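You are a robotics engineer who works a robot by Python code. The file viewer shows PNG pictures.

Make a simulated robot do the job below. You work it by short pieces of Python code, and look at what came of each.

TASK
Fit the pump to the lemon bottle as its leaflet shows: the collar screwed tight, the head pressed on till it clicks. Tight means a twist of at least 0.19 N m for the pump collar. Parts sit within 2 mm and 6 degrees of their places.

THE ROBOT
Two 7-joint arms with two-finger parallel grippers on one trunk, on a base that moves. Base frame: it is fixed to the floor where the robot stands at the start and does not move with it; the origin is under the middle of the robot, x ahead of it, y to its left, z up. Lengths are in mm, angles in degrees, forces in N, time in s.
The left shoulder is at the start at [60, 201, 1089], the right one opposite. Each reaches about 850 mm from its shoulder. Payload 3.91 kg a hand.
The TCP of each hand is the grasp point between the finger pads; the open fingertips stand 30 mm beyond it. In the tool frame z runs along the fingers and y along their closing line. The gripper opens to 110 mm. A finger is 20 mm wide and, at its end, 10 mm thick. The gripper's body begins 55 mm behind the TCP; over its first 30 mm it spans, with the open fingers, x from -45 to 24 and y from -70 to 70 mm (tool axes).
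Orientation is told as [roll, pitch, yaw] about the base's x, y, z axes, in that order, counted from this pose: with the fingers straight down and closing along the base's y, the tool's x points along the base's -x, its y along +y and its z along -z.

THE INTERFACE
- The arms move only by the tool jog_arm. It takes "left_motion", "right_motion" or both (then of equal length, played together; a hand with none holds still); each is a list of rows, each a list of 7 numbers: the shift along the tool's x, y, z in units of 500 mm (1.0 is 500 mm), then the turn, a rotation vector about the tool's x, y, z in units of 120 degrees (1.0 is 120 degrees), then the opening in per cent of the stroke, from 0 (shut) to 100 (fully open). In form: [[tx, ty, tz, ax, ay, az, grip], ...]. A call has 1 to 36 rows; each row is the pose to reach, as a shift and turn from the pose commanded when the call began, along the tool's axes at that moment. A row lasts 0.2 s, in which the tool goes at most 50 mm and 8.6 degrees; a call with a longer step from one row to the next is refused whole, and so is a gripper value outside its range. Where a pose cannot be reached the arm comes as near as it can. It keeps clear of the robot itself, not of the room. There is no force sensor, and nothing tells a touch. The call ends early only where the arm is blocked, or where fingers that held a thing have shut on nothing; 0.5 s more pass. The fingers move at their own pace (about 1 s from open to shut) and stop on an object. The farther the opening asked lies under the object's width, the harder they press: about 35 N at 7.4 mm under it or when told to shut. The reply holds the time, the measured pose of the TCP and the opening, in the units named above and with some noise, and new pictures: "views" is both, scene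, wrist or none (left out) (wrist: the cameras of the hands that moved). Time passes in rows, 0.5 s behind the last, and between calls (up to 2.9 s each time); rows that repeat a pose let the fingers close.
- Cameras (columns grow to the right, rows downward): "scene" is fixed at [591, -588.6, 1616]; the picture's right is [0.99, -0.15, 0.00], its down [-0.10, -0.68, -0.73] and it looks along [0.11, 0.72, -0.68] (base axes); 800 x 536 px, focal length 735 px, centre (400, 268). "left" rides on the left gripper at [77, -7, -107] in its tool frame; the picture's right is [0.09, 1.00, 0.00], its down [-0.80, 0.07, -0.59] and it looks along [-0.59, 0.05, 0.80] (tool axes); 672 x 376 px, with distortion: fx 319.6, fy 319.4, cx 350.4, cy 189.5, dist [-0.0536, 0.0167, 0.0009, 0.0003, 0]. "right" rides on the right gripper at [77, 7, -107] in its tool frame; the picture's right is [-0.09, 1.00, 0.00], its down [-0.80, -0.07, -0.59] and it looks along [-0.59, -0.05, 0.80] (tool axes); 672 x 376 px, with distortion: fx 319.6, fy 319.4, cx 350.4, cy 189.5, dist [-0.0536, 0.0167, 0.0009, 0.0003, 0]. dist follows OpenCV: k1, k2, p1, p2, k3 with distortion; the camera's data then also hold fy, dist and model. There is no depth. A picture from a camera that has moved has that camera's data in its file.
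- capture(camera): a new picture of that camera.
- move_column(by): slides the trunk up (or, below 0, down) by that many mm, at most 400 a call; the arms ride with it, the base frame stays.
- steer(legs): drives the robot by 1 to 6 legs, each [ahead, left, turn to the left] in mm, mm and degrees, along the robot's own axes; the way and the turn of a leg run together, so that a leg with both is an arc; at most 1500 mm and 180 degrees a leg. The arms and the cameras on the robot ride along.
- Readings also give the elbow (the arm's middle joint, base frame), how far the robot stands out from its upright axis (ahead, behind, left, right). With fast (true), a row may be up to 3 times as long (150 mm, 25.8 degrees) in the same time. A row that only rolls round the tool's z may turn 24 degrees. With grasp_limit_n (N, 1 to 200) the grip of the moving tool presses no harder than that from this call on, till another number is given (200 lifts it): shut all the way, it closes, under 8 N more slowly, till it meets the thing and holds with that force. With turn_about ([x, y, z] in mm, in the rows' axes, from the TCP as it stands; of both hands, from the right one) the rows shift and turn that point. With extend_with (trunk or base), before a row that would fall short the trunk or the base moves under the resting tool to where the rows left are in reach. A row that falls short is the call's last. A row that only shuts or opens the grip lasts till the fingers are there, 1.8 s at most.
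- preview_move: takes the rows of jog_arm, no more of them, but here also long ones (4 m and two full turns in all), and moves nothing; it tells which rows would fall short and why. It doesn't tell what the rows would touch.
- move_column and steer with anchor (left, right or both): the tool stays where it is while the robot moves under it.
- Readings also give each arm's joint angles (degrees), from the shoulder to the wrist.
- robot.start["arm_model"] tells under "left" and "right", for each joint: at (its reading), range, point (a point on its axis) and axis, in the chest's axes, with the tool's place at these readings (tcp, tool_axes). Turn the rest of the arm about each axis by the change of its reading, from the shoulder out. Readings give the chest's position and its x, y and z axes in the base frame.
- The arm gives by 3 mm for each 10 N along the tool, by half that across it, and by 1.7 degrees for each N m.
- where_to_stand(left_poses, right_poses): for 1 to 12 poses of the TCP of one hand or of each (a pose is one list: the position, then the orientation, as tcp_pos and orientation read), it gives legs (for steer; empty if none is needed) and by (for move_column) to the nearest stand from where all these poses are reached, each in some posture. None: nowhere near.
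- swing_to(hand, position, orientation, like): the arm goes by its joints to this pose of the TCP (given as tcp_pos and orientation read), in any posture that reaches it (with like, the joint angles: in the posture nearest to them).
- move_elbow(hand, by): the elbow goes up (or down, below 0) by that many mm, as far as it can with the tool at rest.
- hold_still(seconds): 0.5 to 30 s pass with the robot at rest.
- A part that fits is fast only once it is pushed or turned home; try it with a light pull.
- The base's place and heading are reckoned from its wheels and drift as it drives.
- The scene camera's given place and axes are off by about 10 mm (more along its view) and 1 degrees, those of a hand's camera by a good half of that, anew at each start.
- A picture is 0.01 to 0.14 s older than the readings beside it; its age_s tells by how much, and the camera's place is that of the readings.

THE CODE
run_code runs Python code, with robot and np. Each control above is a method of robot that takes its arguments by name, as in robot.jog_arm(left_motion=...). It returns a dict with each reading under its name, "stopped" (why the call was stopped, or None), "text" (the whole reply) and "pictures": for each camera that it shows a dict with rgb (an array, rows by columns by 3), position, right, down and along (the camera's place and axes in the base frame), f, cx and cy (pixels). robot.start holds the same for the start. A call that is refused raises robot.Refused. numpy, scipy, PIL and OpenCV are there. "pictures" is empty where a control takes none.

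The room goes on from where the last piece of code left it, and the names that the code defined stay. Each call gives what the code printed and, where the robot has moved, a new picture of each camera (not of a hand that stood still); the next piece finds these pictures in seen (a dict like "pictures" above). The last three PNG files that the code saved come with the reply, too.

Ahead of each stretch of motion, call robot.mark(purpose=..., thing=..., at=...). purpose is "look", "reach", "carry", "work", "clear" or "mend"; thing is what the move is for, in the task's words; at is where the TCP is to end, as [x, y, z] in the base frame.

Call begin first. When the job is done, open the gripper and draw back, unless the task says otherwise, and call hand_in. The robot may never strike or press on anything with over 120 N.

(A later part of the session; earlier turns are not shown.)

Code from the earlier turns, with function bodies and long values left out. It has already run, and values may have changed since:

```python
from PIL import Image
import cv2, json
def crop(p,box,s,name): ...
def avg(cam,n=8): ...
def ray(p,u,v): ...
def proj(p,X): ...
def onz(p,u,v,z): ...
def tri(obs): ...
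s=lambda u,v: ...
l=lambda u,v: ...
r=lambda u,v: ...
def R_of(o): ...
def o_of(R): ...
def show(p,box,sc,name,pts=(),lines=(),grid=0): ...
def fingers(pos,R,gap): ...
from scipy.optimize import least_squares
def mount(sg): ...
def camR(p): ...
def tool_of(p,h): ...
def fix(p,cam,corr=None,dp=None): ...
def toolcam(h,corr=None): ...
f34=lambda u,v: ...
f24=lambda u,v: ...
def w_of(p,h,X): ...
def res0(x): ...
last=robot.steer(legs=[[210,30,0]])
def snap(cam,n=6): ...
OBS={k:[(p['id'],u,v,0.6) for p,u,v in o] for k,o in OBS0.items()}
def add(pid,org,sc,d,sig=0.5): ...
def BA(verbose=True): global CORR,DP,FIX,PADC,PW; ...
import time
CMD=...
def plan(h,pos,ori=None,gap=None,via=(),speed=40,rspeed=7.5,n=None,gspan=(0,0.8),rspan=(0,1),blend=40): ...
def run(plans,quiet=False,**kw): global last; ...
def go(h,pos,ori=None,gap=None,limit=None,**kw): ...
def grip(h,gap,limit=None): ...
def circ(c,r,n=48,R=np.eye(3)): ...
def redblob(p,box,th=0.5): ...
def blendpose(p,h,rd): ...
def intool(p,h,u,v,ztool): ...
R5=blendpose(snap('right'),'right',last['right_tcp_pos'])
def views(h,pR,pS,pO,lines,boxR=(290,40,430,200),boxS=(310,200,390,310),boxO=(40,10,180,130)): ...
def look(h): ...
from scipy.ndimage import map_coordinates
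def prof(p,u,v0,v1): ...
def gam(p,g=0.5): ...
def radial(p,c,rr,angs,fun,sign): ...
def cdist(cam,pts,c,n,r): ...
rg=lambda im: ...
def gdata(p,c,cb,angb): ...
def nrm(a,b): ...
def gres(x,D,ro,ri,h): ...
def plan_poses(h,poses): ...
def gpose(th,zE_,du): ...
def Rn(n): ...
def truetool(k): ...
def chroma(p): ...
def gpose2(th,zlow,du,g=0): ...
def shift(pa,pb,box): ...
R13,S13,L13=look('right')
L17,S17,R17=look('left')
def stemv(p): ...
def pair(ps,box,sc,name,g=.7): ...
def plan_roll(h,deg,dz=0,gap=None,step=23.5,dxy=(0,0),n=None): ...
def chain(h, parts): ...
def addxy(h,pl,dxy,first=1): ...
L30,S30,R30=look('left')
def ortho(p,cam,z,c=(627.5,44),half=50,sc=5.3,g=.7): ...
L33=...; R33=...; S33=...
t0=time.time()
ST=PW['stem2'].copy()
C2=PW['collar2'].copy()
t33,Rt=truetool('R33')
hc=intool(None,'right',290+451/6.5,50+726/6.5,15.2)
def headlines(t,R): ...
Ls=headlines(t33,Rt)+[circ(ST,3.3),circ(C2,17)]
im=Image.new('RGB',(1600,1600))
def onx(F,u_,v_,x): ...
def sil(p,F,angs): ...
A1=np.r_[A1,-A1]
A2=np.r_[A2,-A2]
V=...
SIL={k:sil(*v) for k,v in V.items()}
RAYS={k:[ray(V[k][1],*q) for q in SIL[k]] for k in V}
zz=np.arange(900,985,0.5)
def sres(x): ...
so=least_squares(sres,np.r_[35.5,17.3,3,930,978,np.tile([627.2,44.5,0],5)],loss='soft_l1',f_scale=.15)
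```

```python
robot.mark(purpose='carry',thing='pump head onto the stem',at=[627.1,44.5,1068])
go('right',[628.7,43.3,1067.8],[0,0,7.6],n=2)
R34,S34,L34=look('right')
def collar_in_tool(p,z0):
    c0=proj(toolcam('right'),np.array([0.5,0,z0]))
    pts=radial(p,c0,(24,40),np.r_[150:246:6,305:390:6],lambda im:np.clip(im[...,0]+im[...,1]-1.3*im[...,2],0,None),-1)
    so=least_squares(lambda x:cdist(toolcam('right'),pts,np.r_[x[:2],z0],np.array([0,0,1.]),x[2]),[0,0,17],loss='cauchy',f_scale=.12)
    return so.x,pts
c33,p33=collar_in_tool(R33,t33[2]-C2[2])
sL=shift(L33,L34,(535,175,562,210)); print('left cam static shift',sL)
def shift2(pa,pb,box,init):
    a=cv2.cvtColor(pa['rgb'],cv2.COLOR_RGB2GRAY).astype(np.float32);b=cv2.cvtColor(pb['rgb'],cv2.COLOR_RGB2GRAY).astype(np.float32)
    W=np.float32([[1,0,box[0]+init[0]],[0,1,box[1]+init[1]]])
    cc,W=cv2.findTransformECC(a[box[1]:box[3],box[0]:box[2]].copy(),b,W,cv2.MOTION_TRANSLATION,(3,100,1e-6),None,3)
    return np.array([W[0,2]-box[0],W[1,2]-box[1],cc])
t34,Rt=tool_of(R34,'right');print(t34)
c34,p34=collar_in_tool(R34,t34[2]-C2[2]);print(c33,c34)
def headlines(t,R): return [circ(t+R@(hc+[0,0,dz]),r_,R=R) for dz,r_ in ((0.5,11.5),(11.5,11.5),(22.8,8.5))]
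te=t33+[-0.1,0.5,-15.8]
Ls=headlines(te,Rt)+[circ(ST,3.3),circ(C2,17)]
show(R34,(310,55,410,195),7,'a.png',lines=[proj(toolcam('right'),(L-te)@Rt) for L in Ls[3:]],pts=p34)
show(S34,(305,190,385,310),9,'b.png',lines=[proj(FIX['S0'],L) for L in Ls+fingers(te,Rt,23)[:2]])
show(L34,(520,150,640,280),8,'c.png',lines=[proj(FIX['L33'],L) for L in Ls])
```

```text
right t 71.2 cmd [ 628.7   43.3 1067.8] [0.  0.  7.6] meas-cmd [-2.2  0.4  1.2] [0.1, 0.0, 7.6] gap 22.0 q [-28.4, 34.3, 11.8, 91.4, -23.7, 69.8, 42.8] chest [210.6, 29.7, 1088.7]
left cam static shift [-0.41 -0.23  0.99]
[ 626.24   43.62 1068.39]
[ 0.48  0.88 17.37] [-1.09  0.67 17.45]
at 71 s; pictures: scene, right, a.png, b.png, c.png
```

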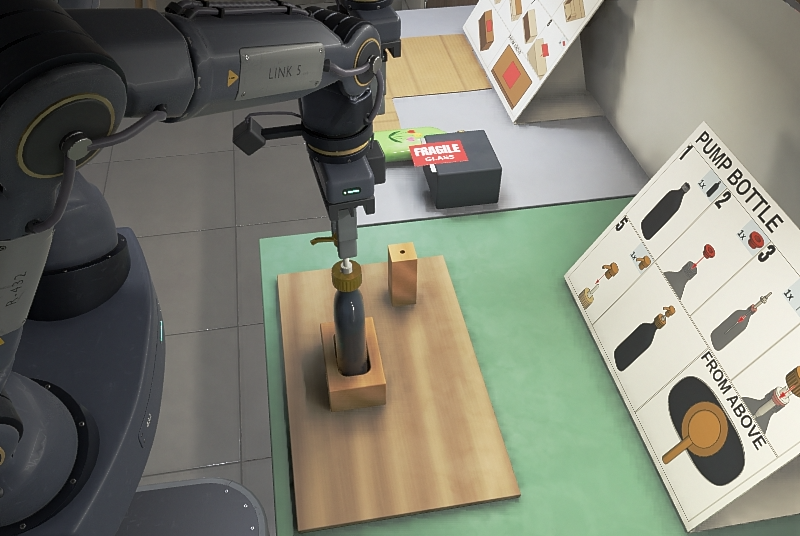

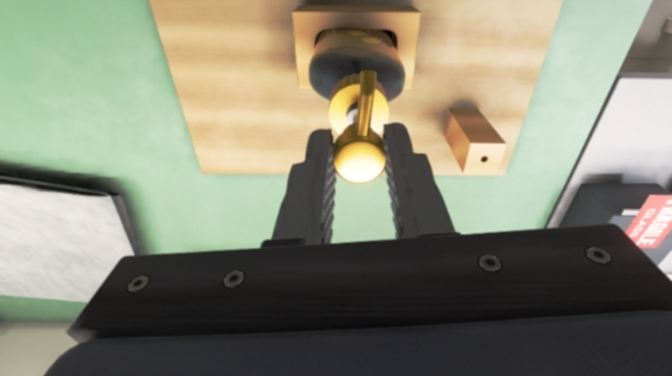

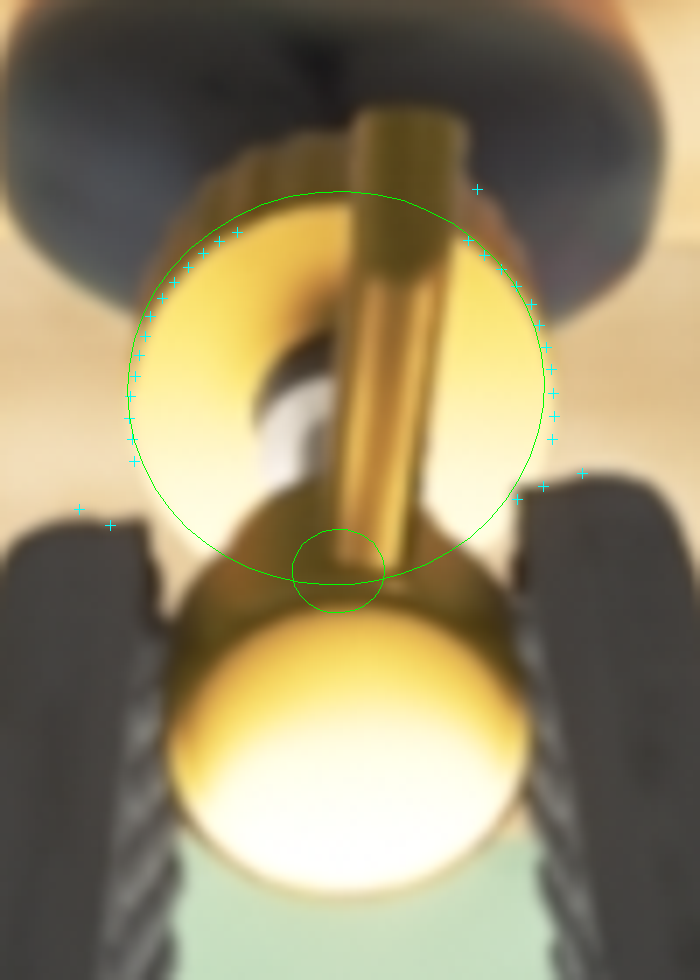

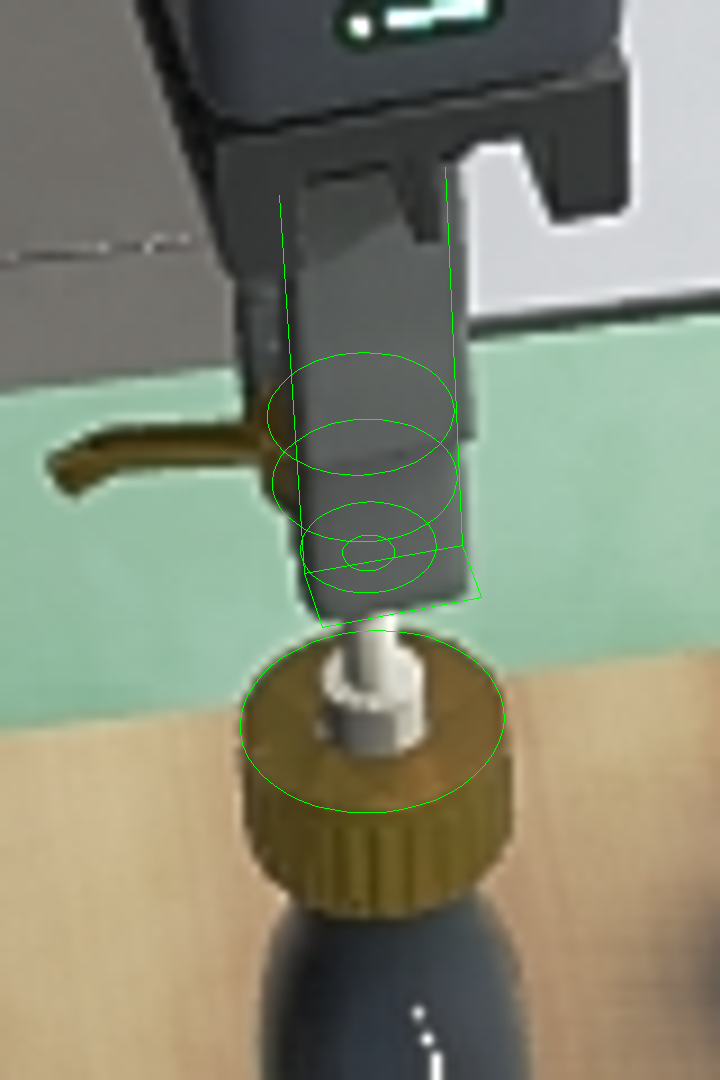

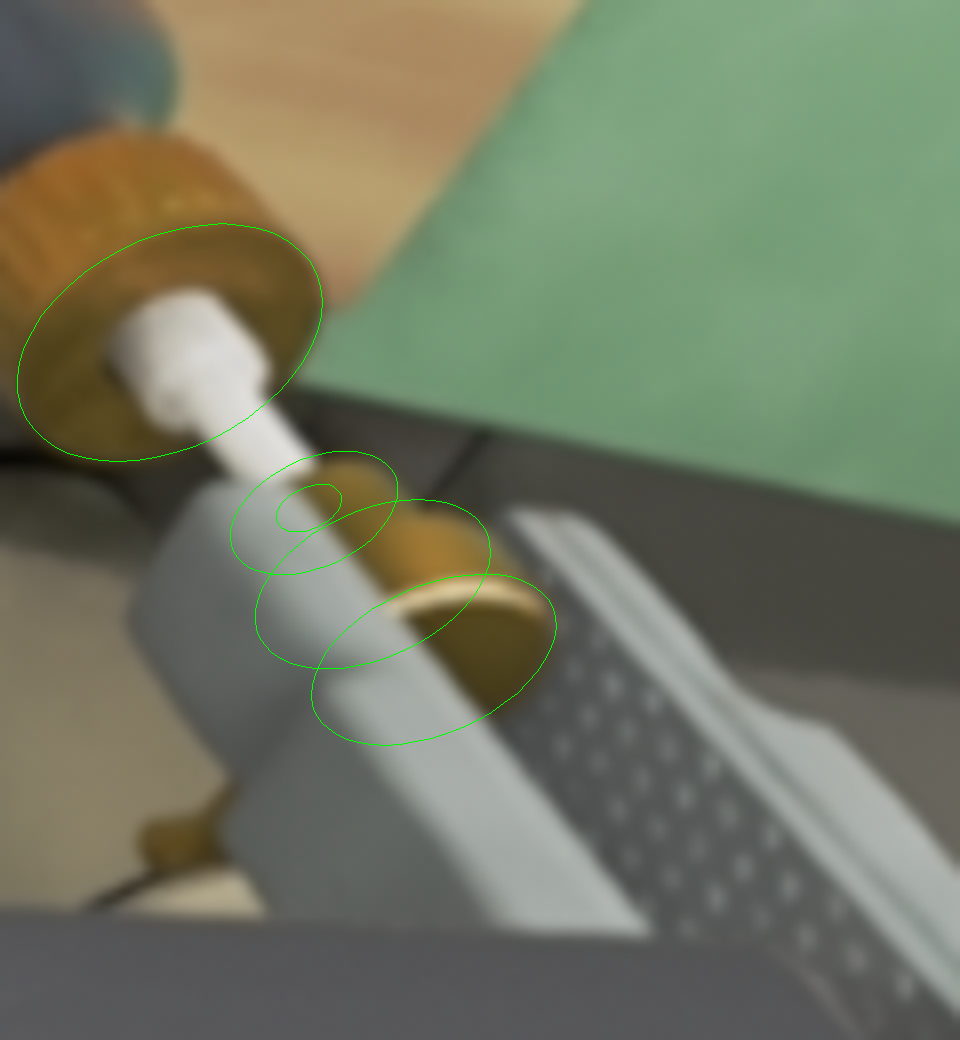

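```python
go('right',CMD['right'][0]+[1.3,0.45,-0.3],n=1)
R35,S35,L35=look('right'); t35,Rt=tool_of(R35,'right');print(t35)
def collar_in_tool(p,z0):
    c0=proj(toolcam('right'),np.array([0.,0.5,z0])); r0=17.3*319.6/np.hypot(73,z0+103)
    pts=radial(p,c0,(r0-4,r0+3.5),np.r_[174:250:5,312:366:5],lambda im:np.clip(im[...,0]+im[...,1]-1.3*im[...,2],0,None),-1)
    so=least_squares(lambda x:cdist(toolcam('right'),pts,np.r_[x[:2],z0],np.array([0,0,1.]),17.3),[0,0],loss='cauchy',f_scale=.15)
    return so.x,pts
print(collar_in_tool(R33,t33[2]-C2[2])[0],collar_in_tool(R34,68)[0],collar_in_tool(R35,67.7)[0])
print('scene',shift2(S33,S34,(308,220,362,250),(0,11)),shift(S34,S35,(308,231,362,255)),'left',shift(L34,L35,(562,206,600,245)),shift(L34,L35,(521,160,562,196)),shift2(L33,L34,(572,220,612,255),(-13,-13)))
def J(F,X): return np.array([proj(F,X+e)-proj(F,X) for e in np.eye(3)]).T
Xh=t33+Rt@[0,0,22]-[0,0,8];Js=J(FIX['S0'],Xh+[0,-10,0]);Jl=J(FIX['L33'],Xh+[8,-5,0]);print(Js,Jl)
```

```text
right t 71.9 cmd [ 630.     43.75 1067.5 ] [0.  0.  7.6] meas-cmd [-2.6   0.15  0.2 ] [0.1, 0.0, 7.6] gap 22.0 q [-28.4, 34.5, 11.7, 91.1, -23.7, 69.8, 42.7] chest [210.6, 29.7, 1088.7]
[ 627.15   44.56 1067.25]
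[0.5  0.88] [-0.78  0.67] [0.93 0.55]
scene [ 0.14 11.51  0.9 ] [ 1.26 -0.31  1.  ] left [ 1.01 -1.36  0.99] [ 0.01 -0.05  1.  ] [-13.57 -13.67   0.97]
[[ 0.91 -0.08 -0.04]
 [-0.08 -0.6  -0.68]] [[ 0.87 -1.05  0.77]
 [-0.93 -0.24  0.89]]
at 72 s; pictures: scene
```

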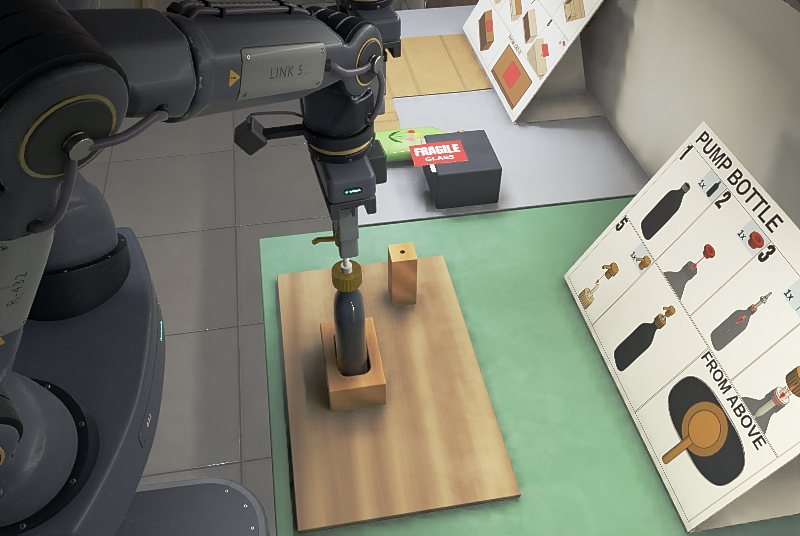

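```python
robot.mark(purpose='work',thing='press the pump head onto the stem',at=[627.3,44.4,1061])
go('right',CMD['right'][0]+[-0.3,0.1,-6],n=3,via=[CMD['right'][0]+[-0.3,0.1,-0.8]],blend=0.3)
R36,S36,L36=look('right'); t36,Rt=tool_of(R36,'right');print(t36,last['chest axes'])
BOXC=(328,278,366,300)
print(collar_in_tool(R36,t36[2]-C2[2])[0],'bottle',shift(S35,S36,BOXC),'hand',shift2(S35,S36,(318,185,378,215),(0,3)),'head in hand',shift(R35,R36,(340,135,380,188)))
pair([R35,R36],(310,55,410,195),7,'a.png');pair([S35,S36],(305,210,385,310),9,'b.png');pair([L35,L36],(515,155,615,265),8,'c.png')
```

```text
right t 72.7 cmd [ 629.7    43.85 1061.5 ] [0.  0.  7.6] meas-cmd [-1.8  -0.75  2.1 ] [0.1, -0.1, 7.6] gap 22.0 q [-28.3, 34.8, 11.6, 91.6, -23.8, 69.0, 42.8] chest [210.5, 29.7, 1088.8]
[ 627.86   43.17 1063.05] [[1.0, 0.0028, -0.0017], [-0.0028, 1.0, -0.0006], [0.0017, 0.0006, 1.0]]
[-0.    0.35] bottle [ 0.33 -0.08  1.  ] hand [-0.19  3.88  0.99] head in hand [-0.06  0.03  1.  ]
at 73 s; pictures: scene, right, a.png, b.png, c.png
```

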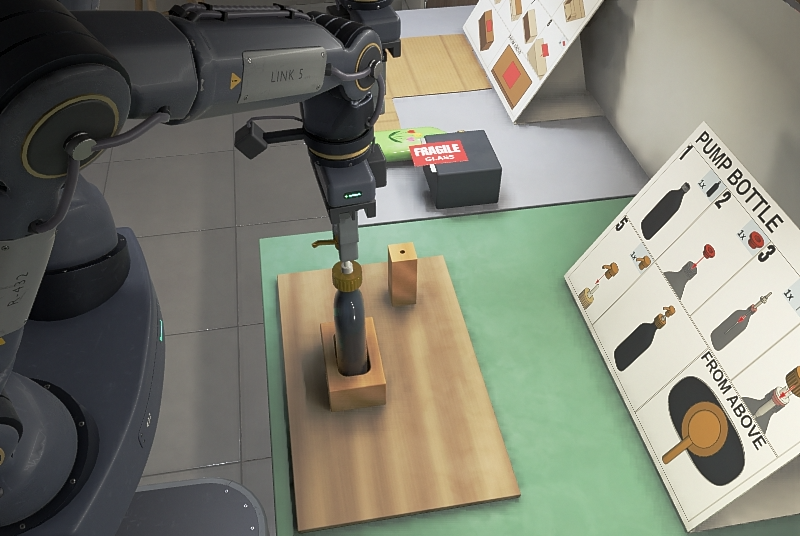

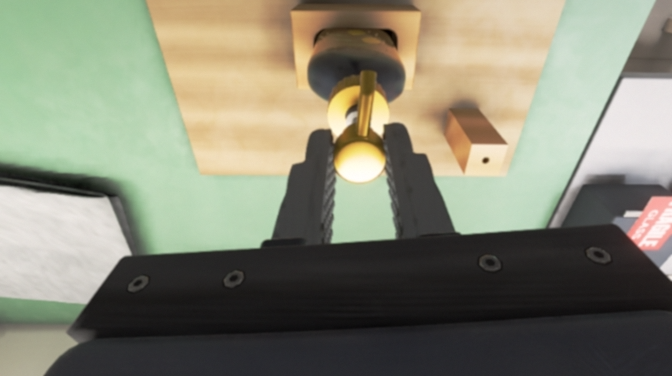

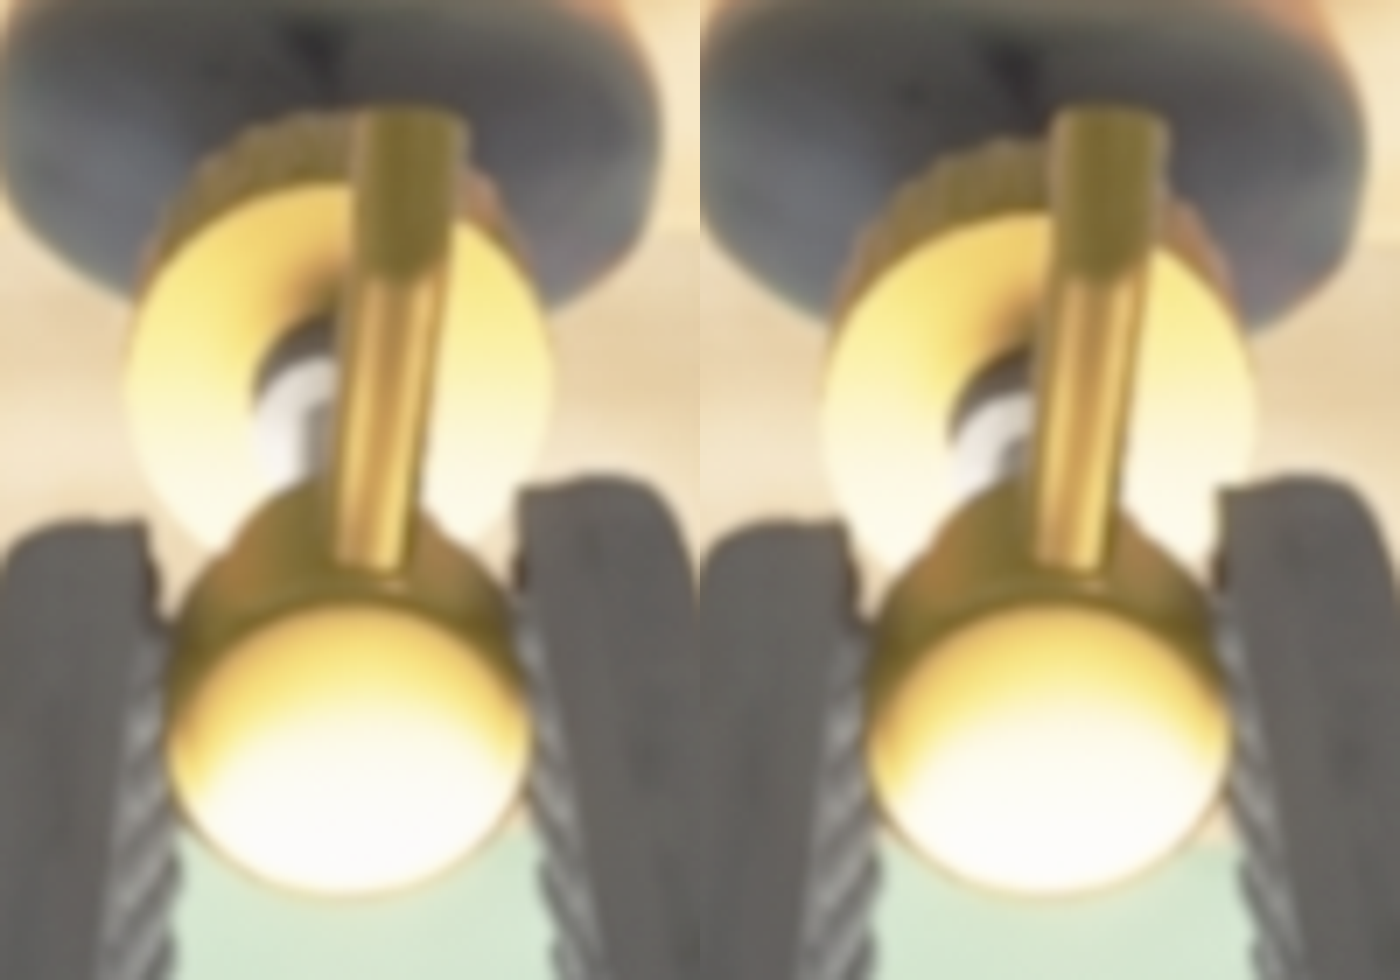

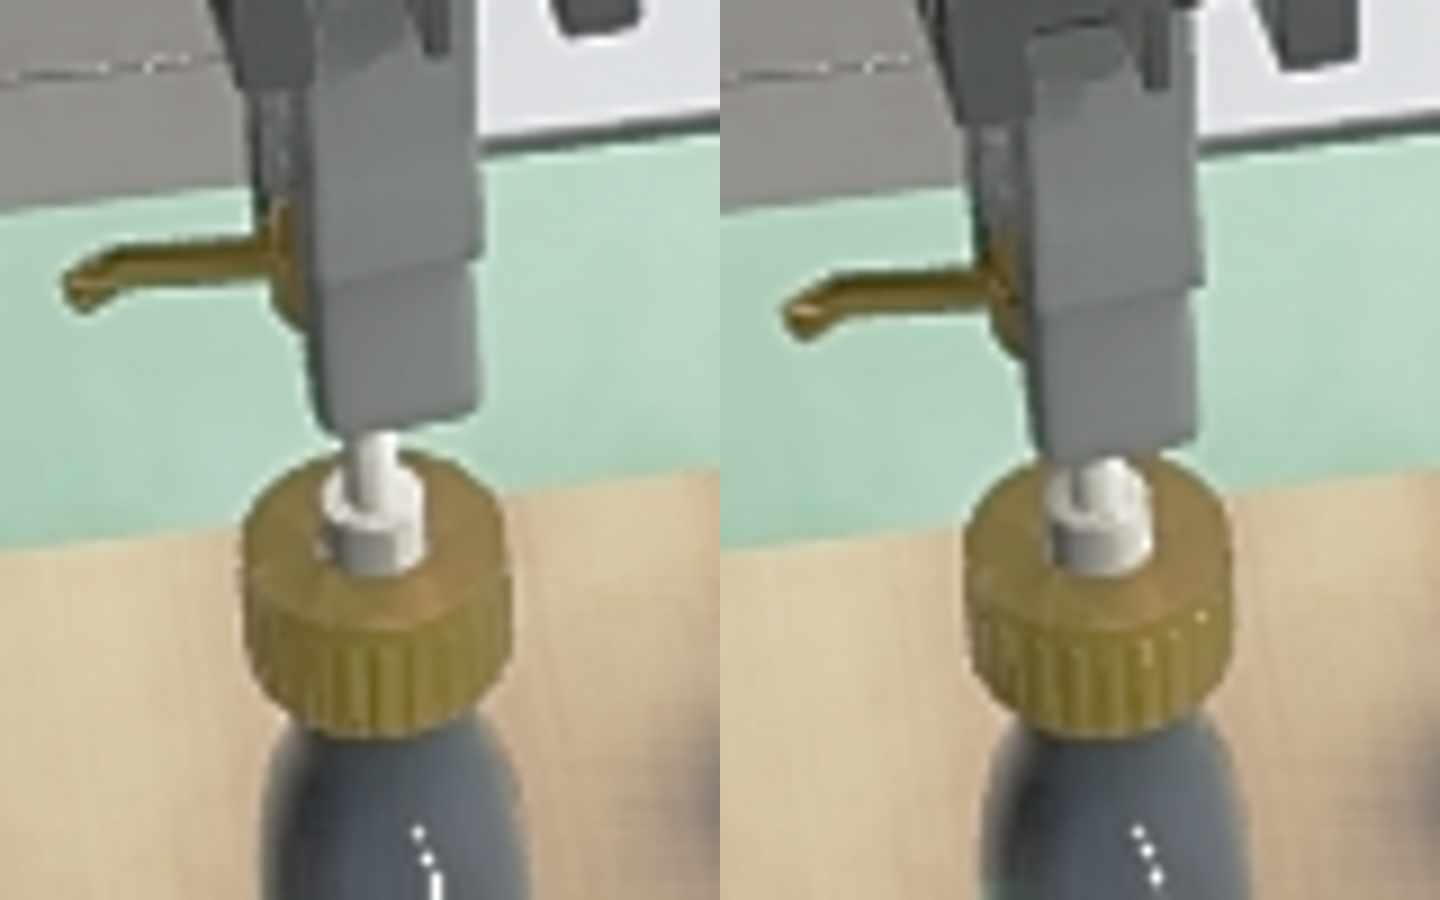

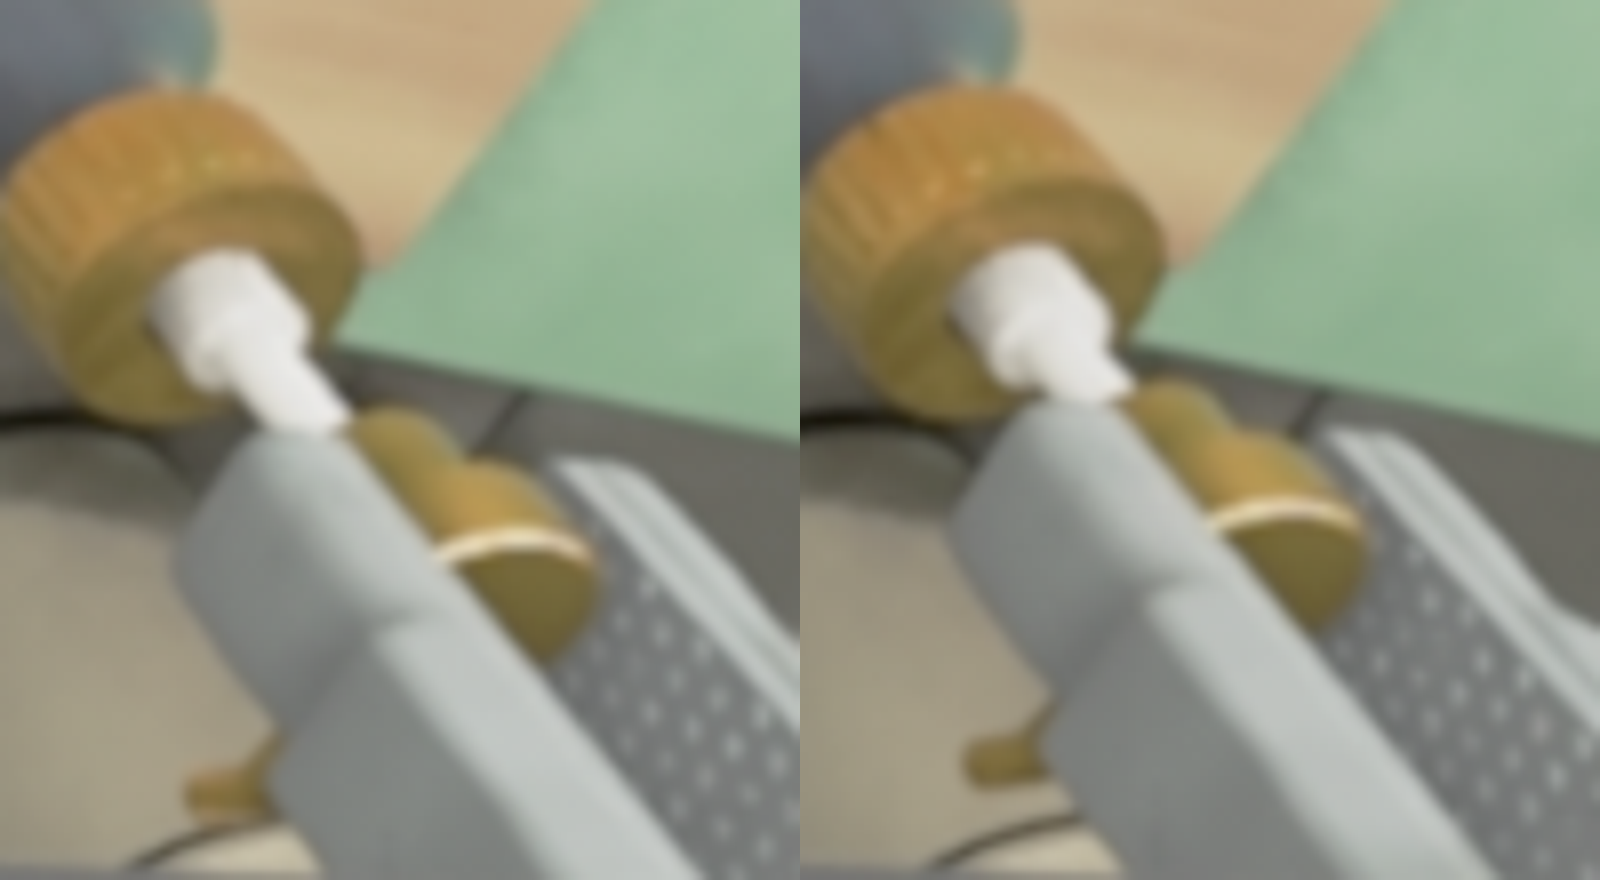

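```python
robot.mark(purpose='work',thing='press the pump head onto the stem',at=[627.4,44.2,1056.5])
go('right',[629.4,43.9,1049],n=4)
R37,S37,L37=look('right'); t37,Rt=tool_of(R37,'right');print(t37,last['chest axes'])
print('bottle',shift(S35,S37,BOXC),'hand',shift2(S36,S37,(318,189,378,219),(0,4)),'head in hand',shift(R35,R37,(340,135,380,188)))
pair([R36,R37],(310,55,410,195),7,'a.png');pair([S36,S37],(305,210,385,310),9,'b.png');pair([L36,L37],(515,155,615,265),8,'c.png')
```

```text
right t 73.6 cmd [ 629.4   43.9 1049. ] [0.  0.  7.6] meas-cmd [-1.7  0.6  6.9] [0.1, -0.1, 7.6] gap 22.0 q [-28.2, 35.5, 11.3, 92.1, -24.1, 67.7, 43.0] chest [210.1, 29.4, 1089.0]
[ 627.51   44.68 1055.04] [[1.0, 0.0027, -0.0013], [-0.0027, 1.0, -0.0004], [0.0013, 0.0004, 1.0]]
bottle [ 0.73 -0.4   1.  ] hand [0.86 5.8  0.96] head in hand [-0.2  -0.08  1.  ]
at 74 s; pictures: scene, right, a.png, b.png, c.png
```

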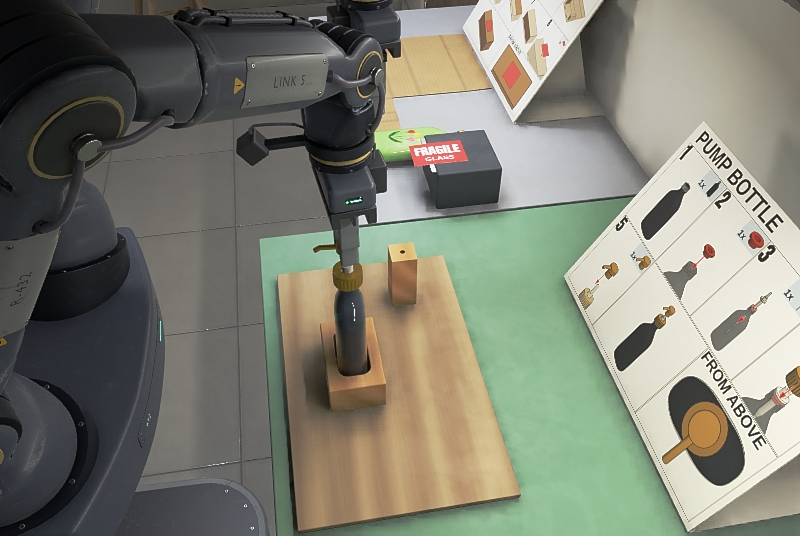

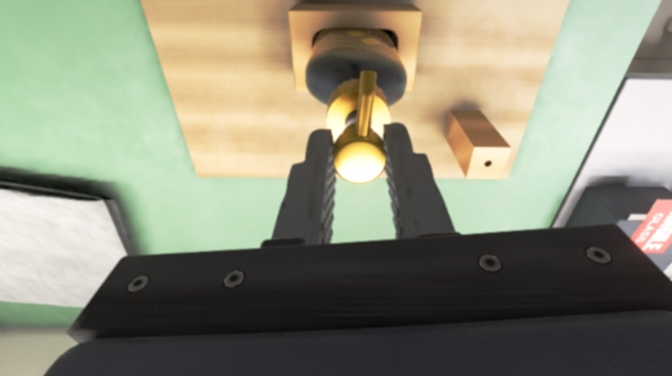

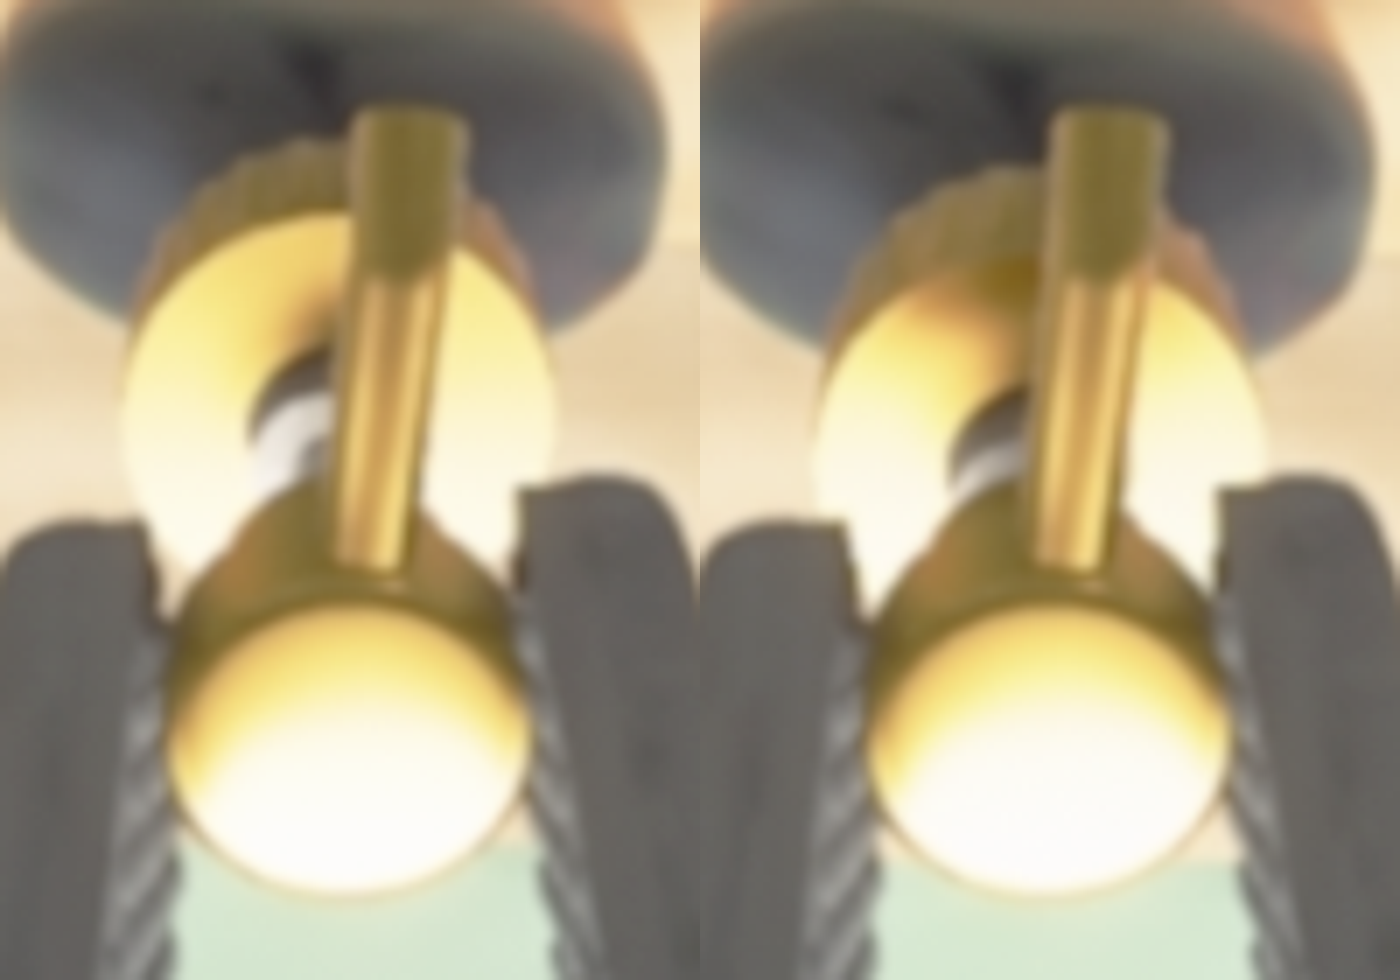

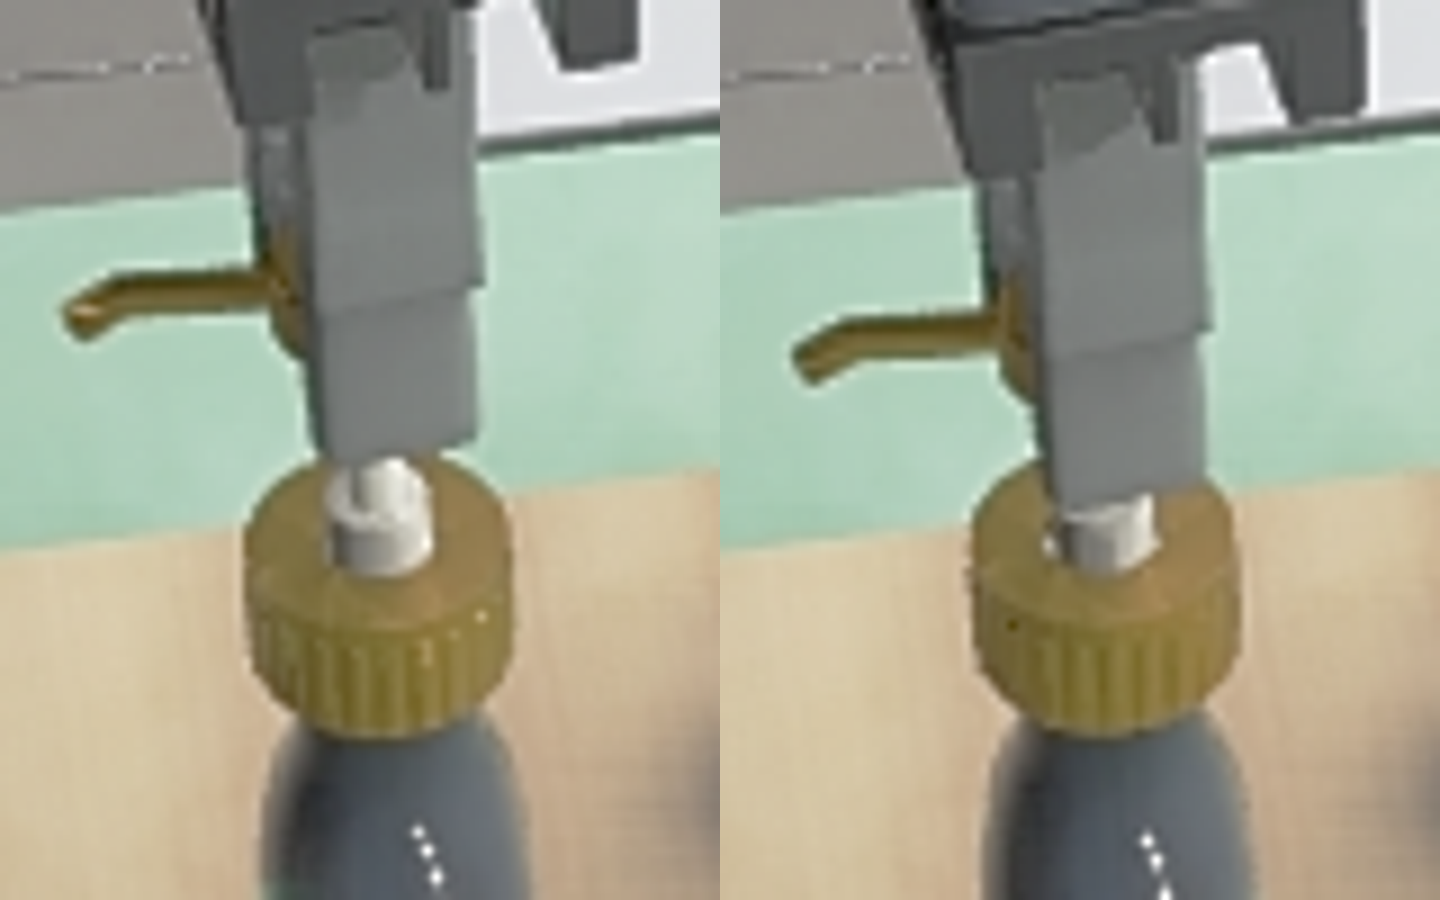

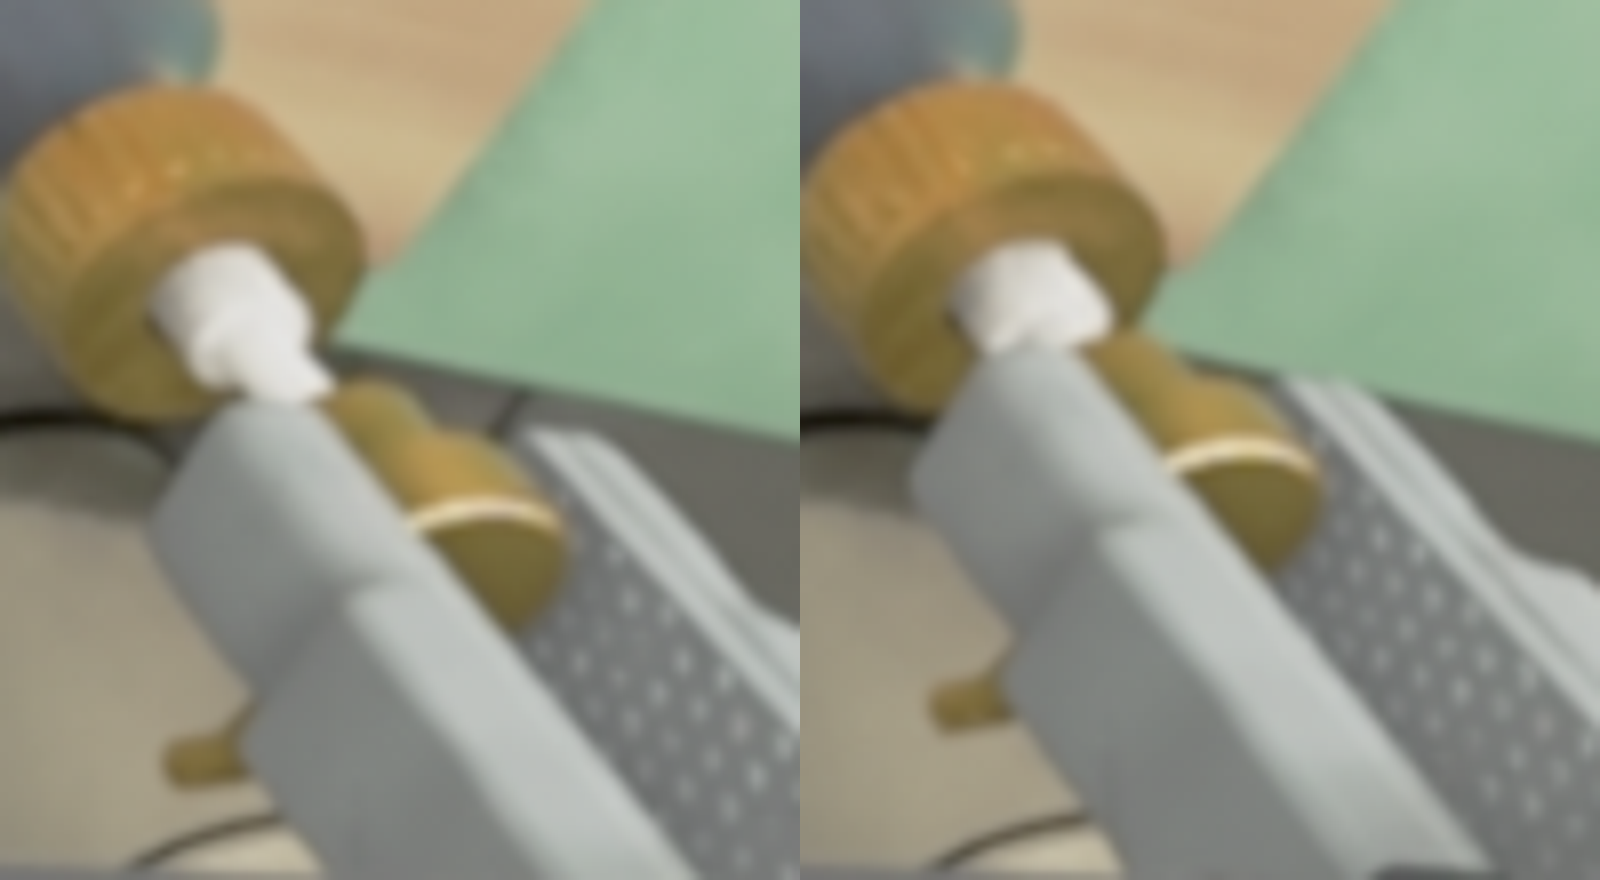

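```python
robot.mark(purpose='work',thing='press the pump head till it clicks',at=[627.4,44.2,1054])
go('right',[629.2,43.7,1043],n=2)
R38,S38,L38=look('right'); t38,Rt=tool_of(R38,'right');print(t38,last['chest axes'])
print('bottle',shift(S37,S38,BOXC),'hand',shift(S37,S38,(318,195,378,225)),'head in hand',shift(R35,R38,(340,135,380,188)))
pair([R37,R38],(310,55,410,195),7,'a.png');pair([S37,S38],(305,210,385,310),9,'b.png');pair([L37,L38],(515,155,615,265),8,'c.png')
```

```text
right t 74.3 cmd [ 629.2   43.7 1043. ] [0.  0.  7.6] meas-cmd [-1.6  0.9 12.5] [0.2, -0.4, 7.5] gap 22.0 q [-28.2, 35.6, 11.3, 92.2, -24.3, 67.3, 43.1] chest [209.3, 29.7, 1090.3]
[ 627.58   44.63 1054.98] [[1.0, 0.0027, -0.0004], [-0.0027, 1.0, -0.0002], [0.0004, 0.0002, 1.0]]
bottle [-0.23 -0.1   1.  ] hand [-0.93  0.48  0.98] head in hand [-0.16 -0.01  1.  ]
at 74 s; pictures: scene, a.png, b.png, c.png
```

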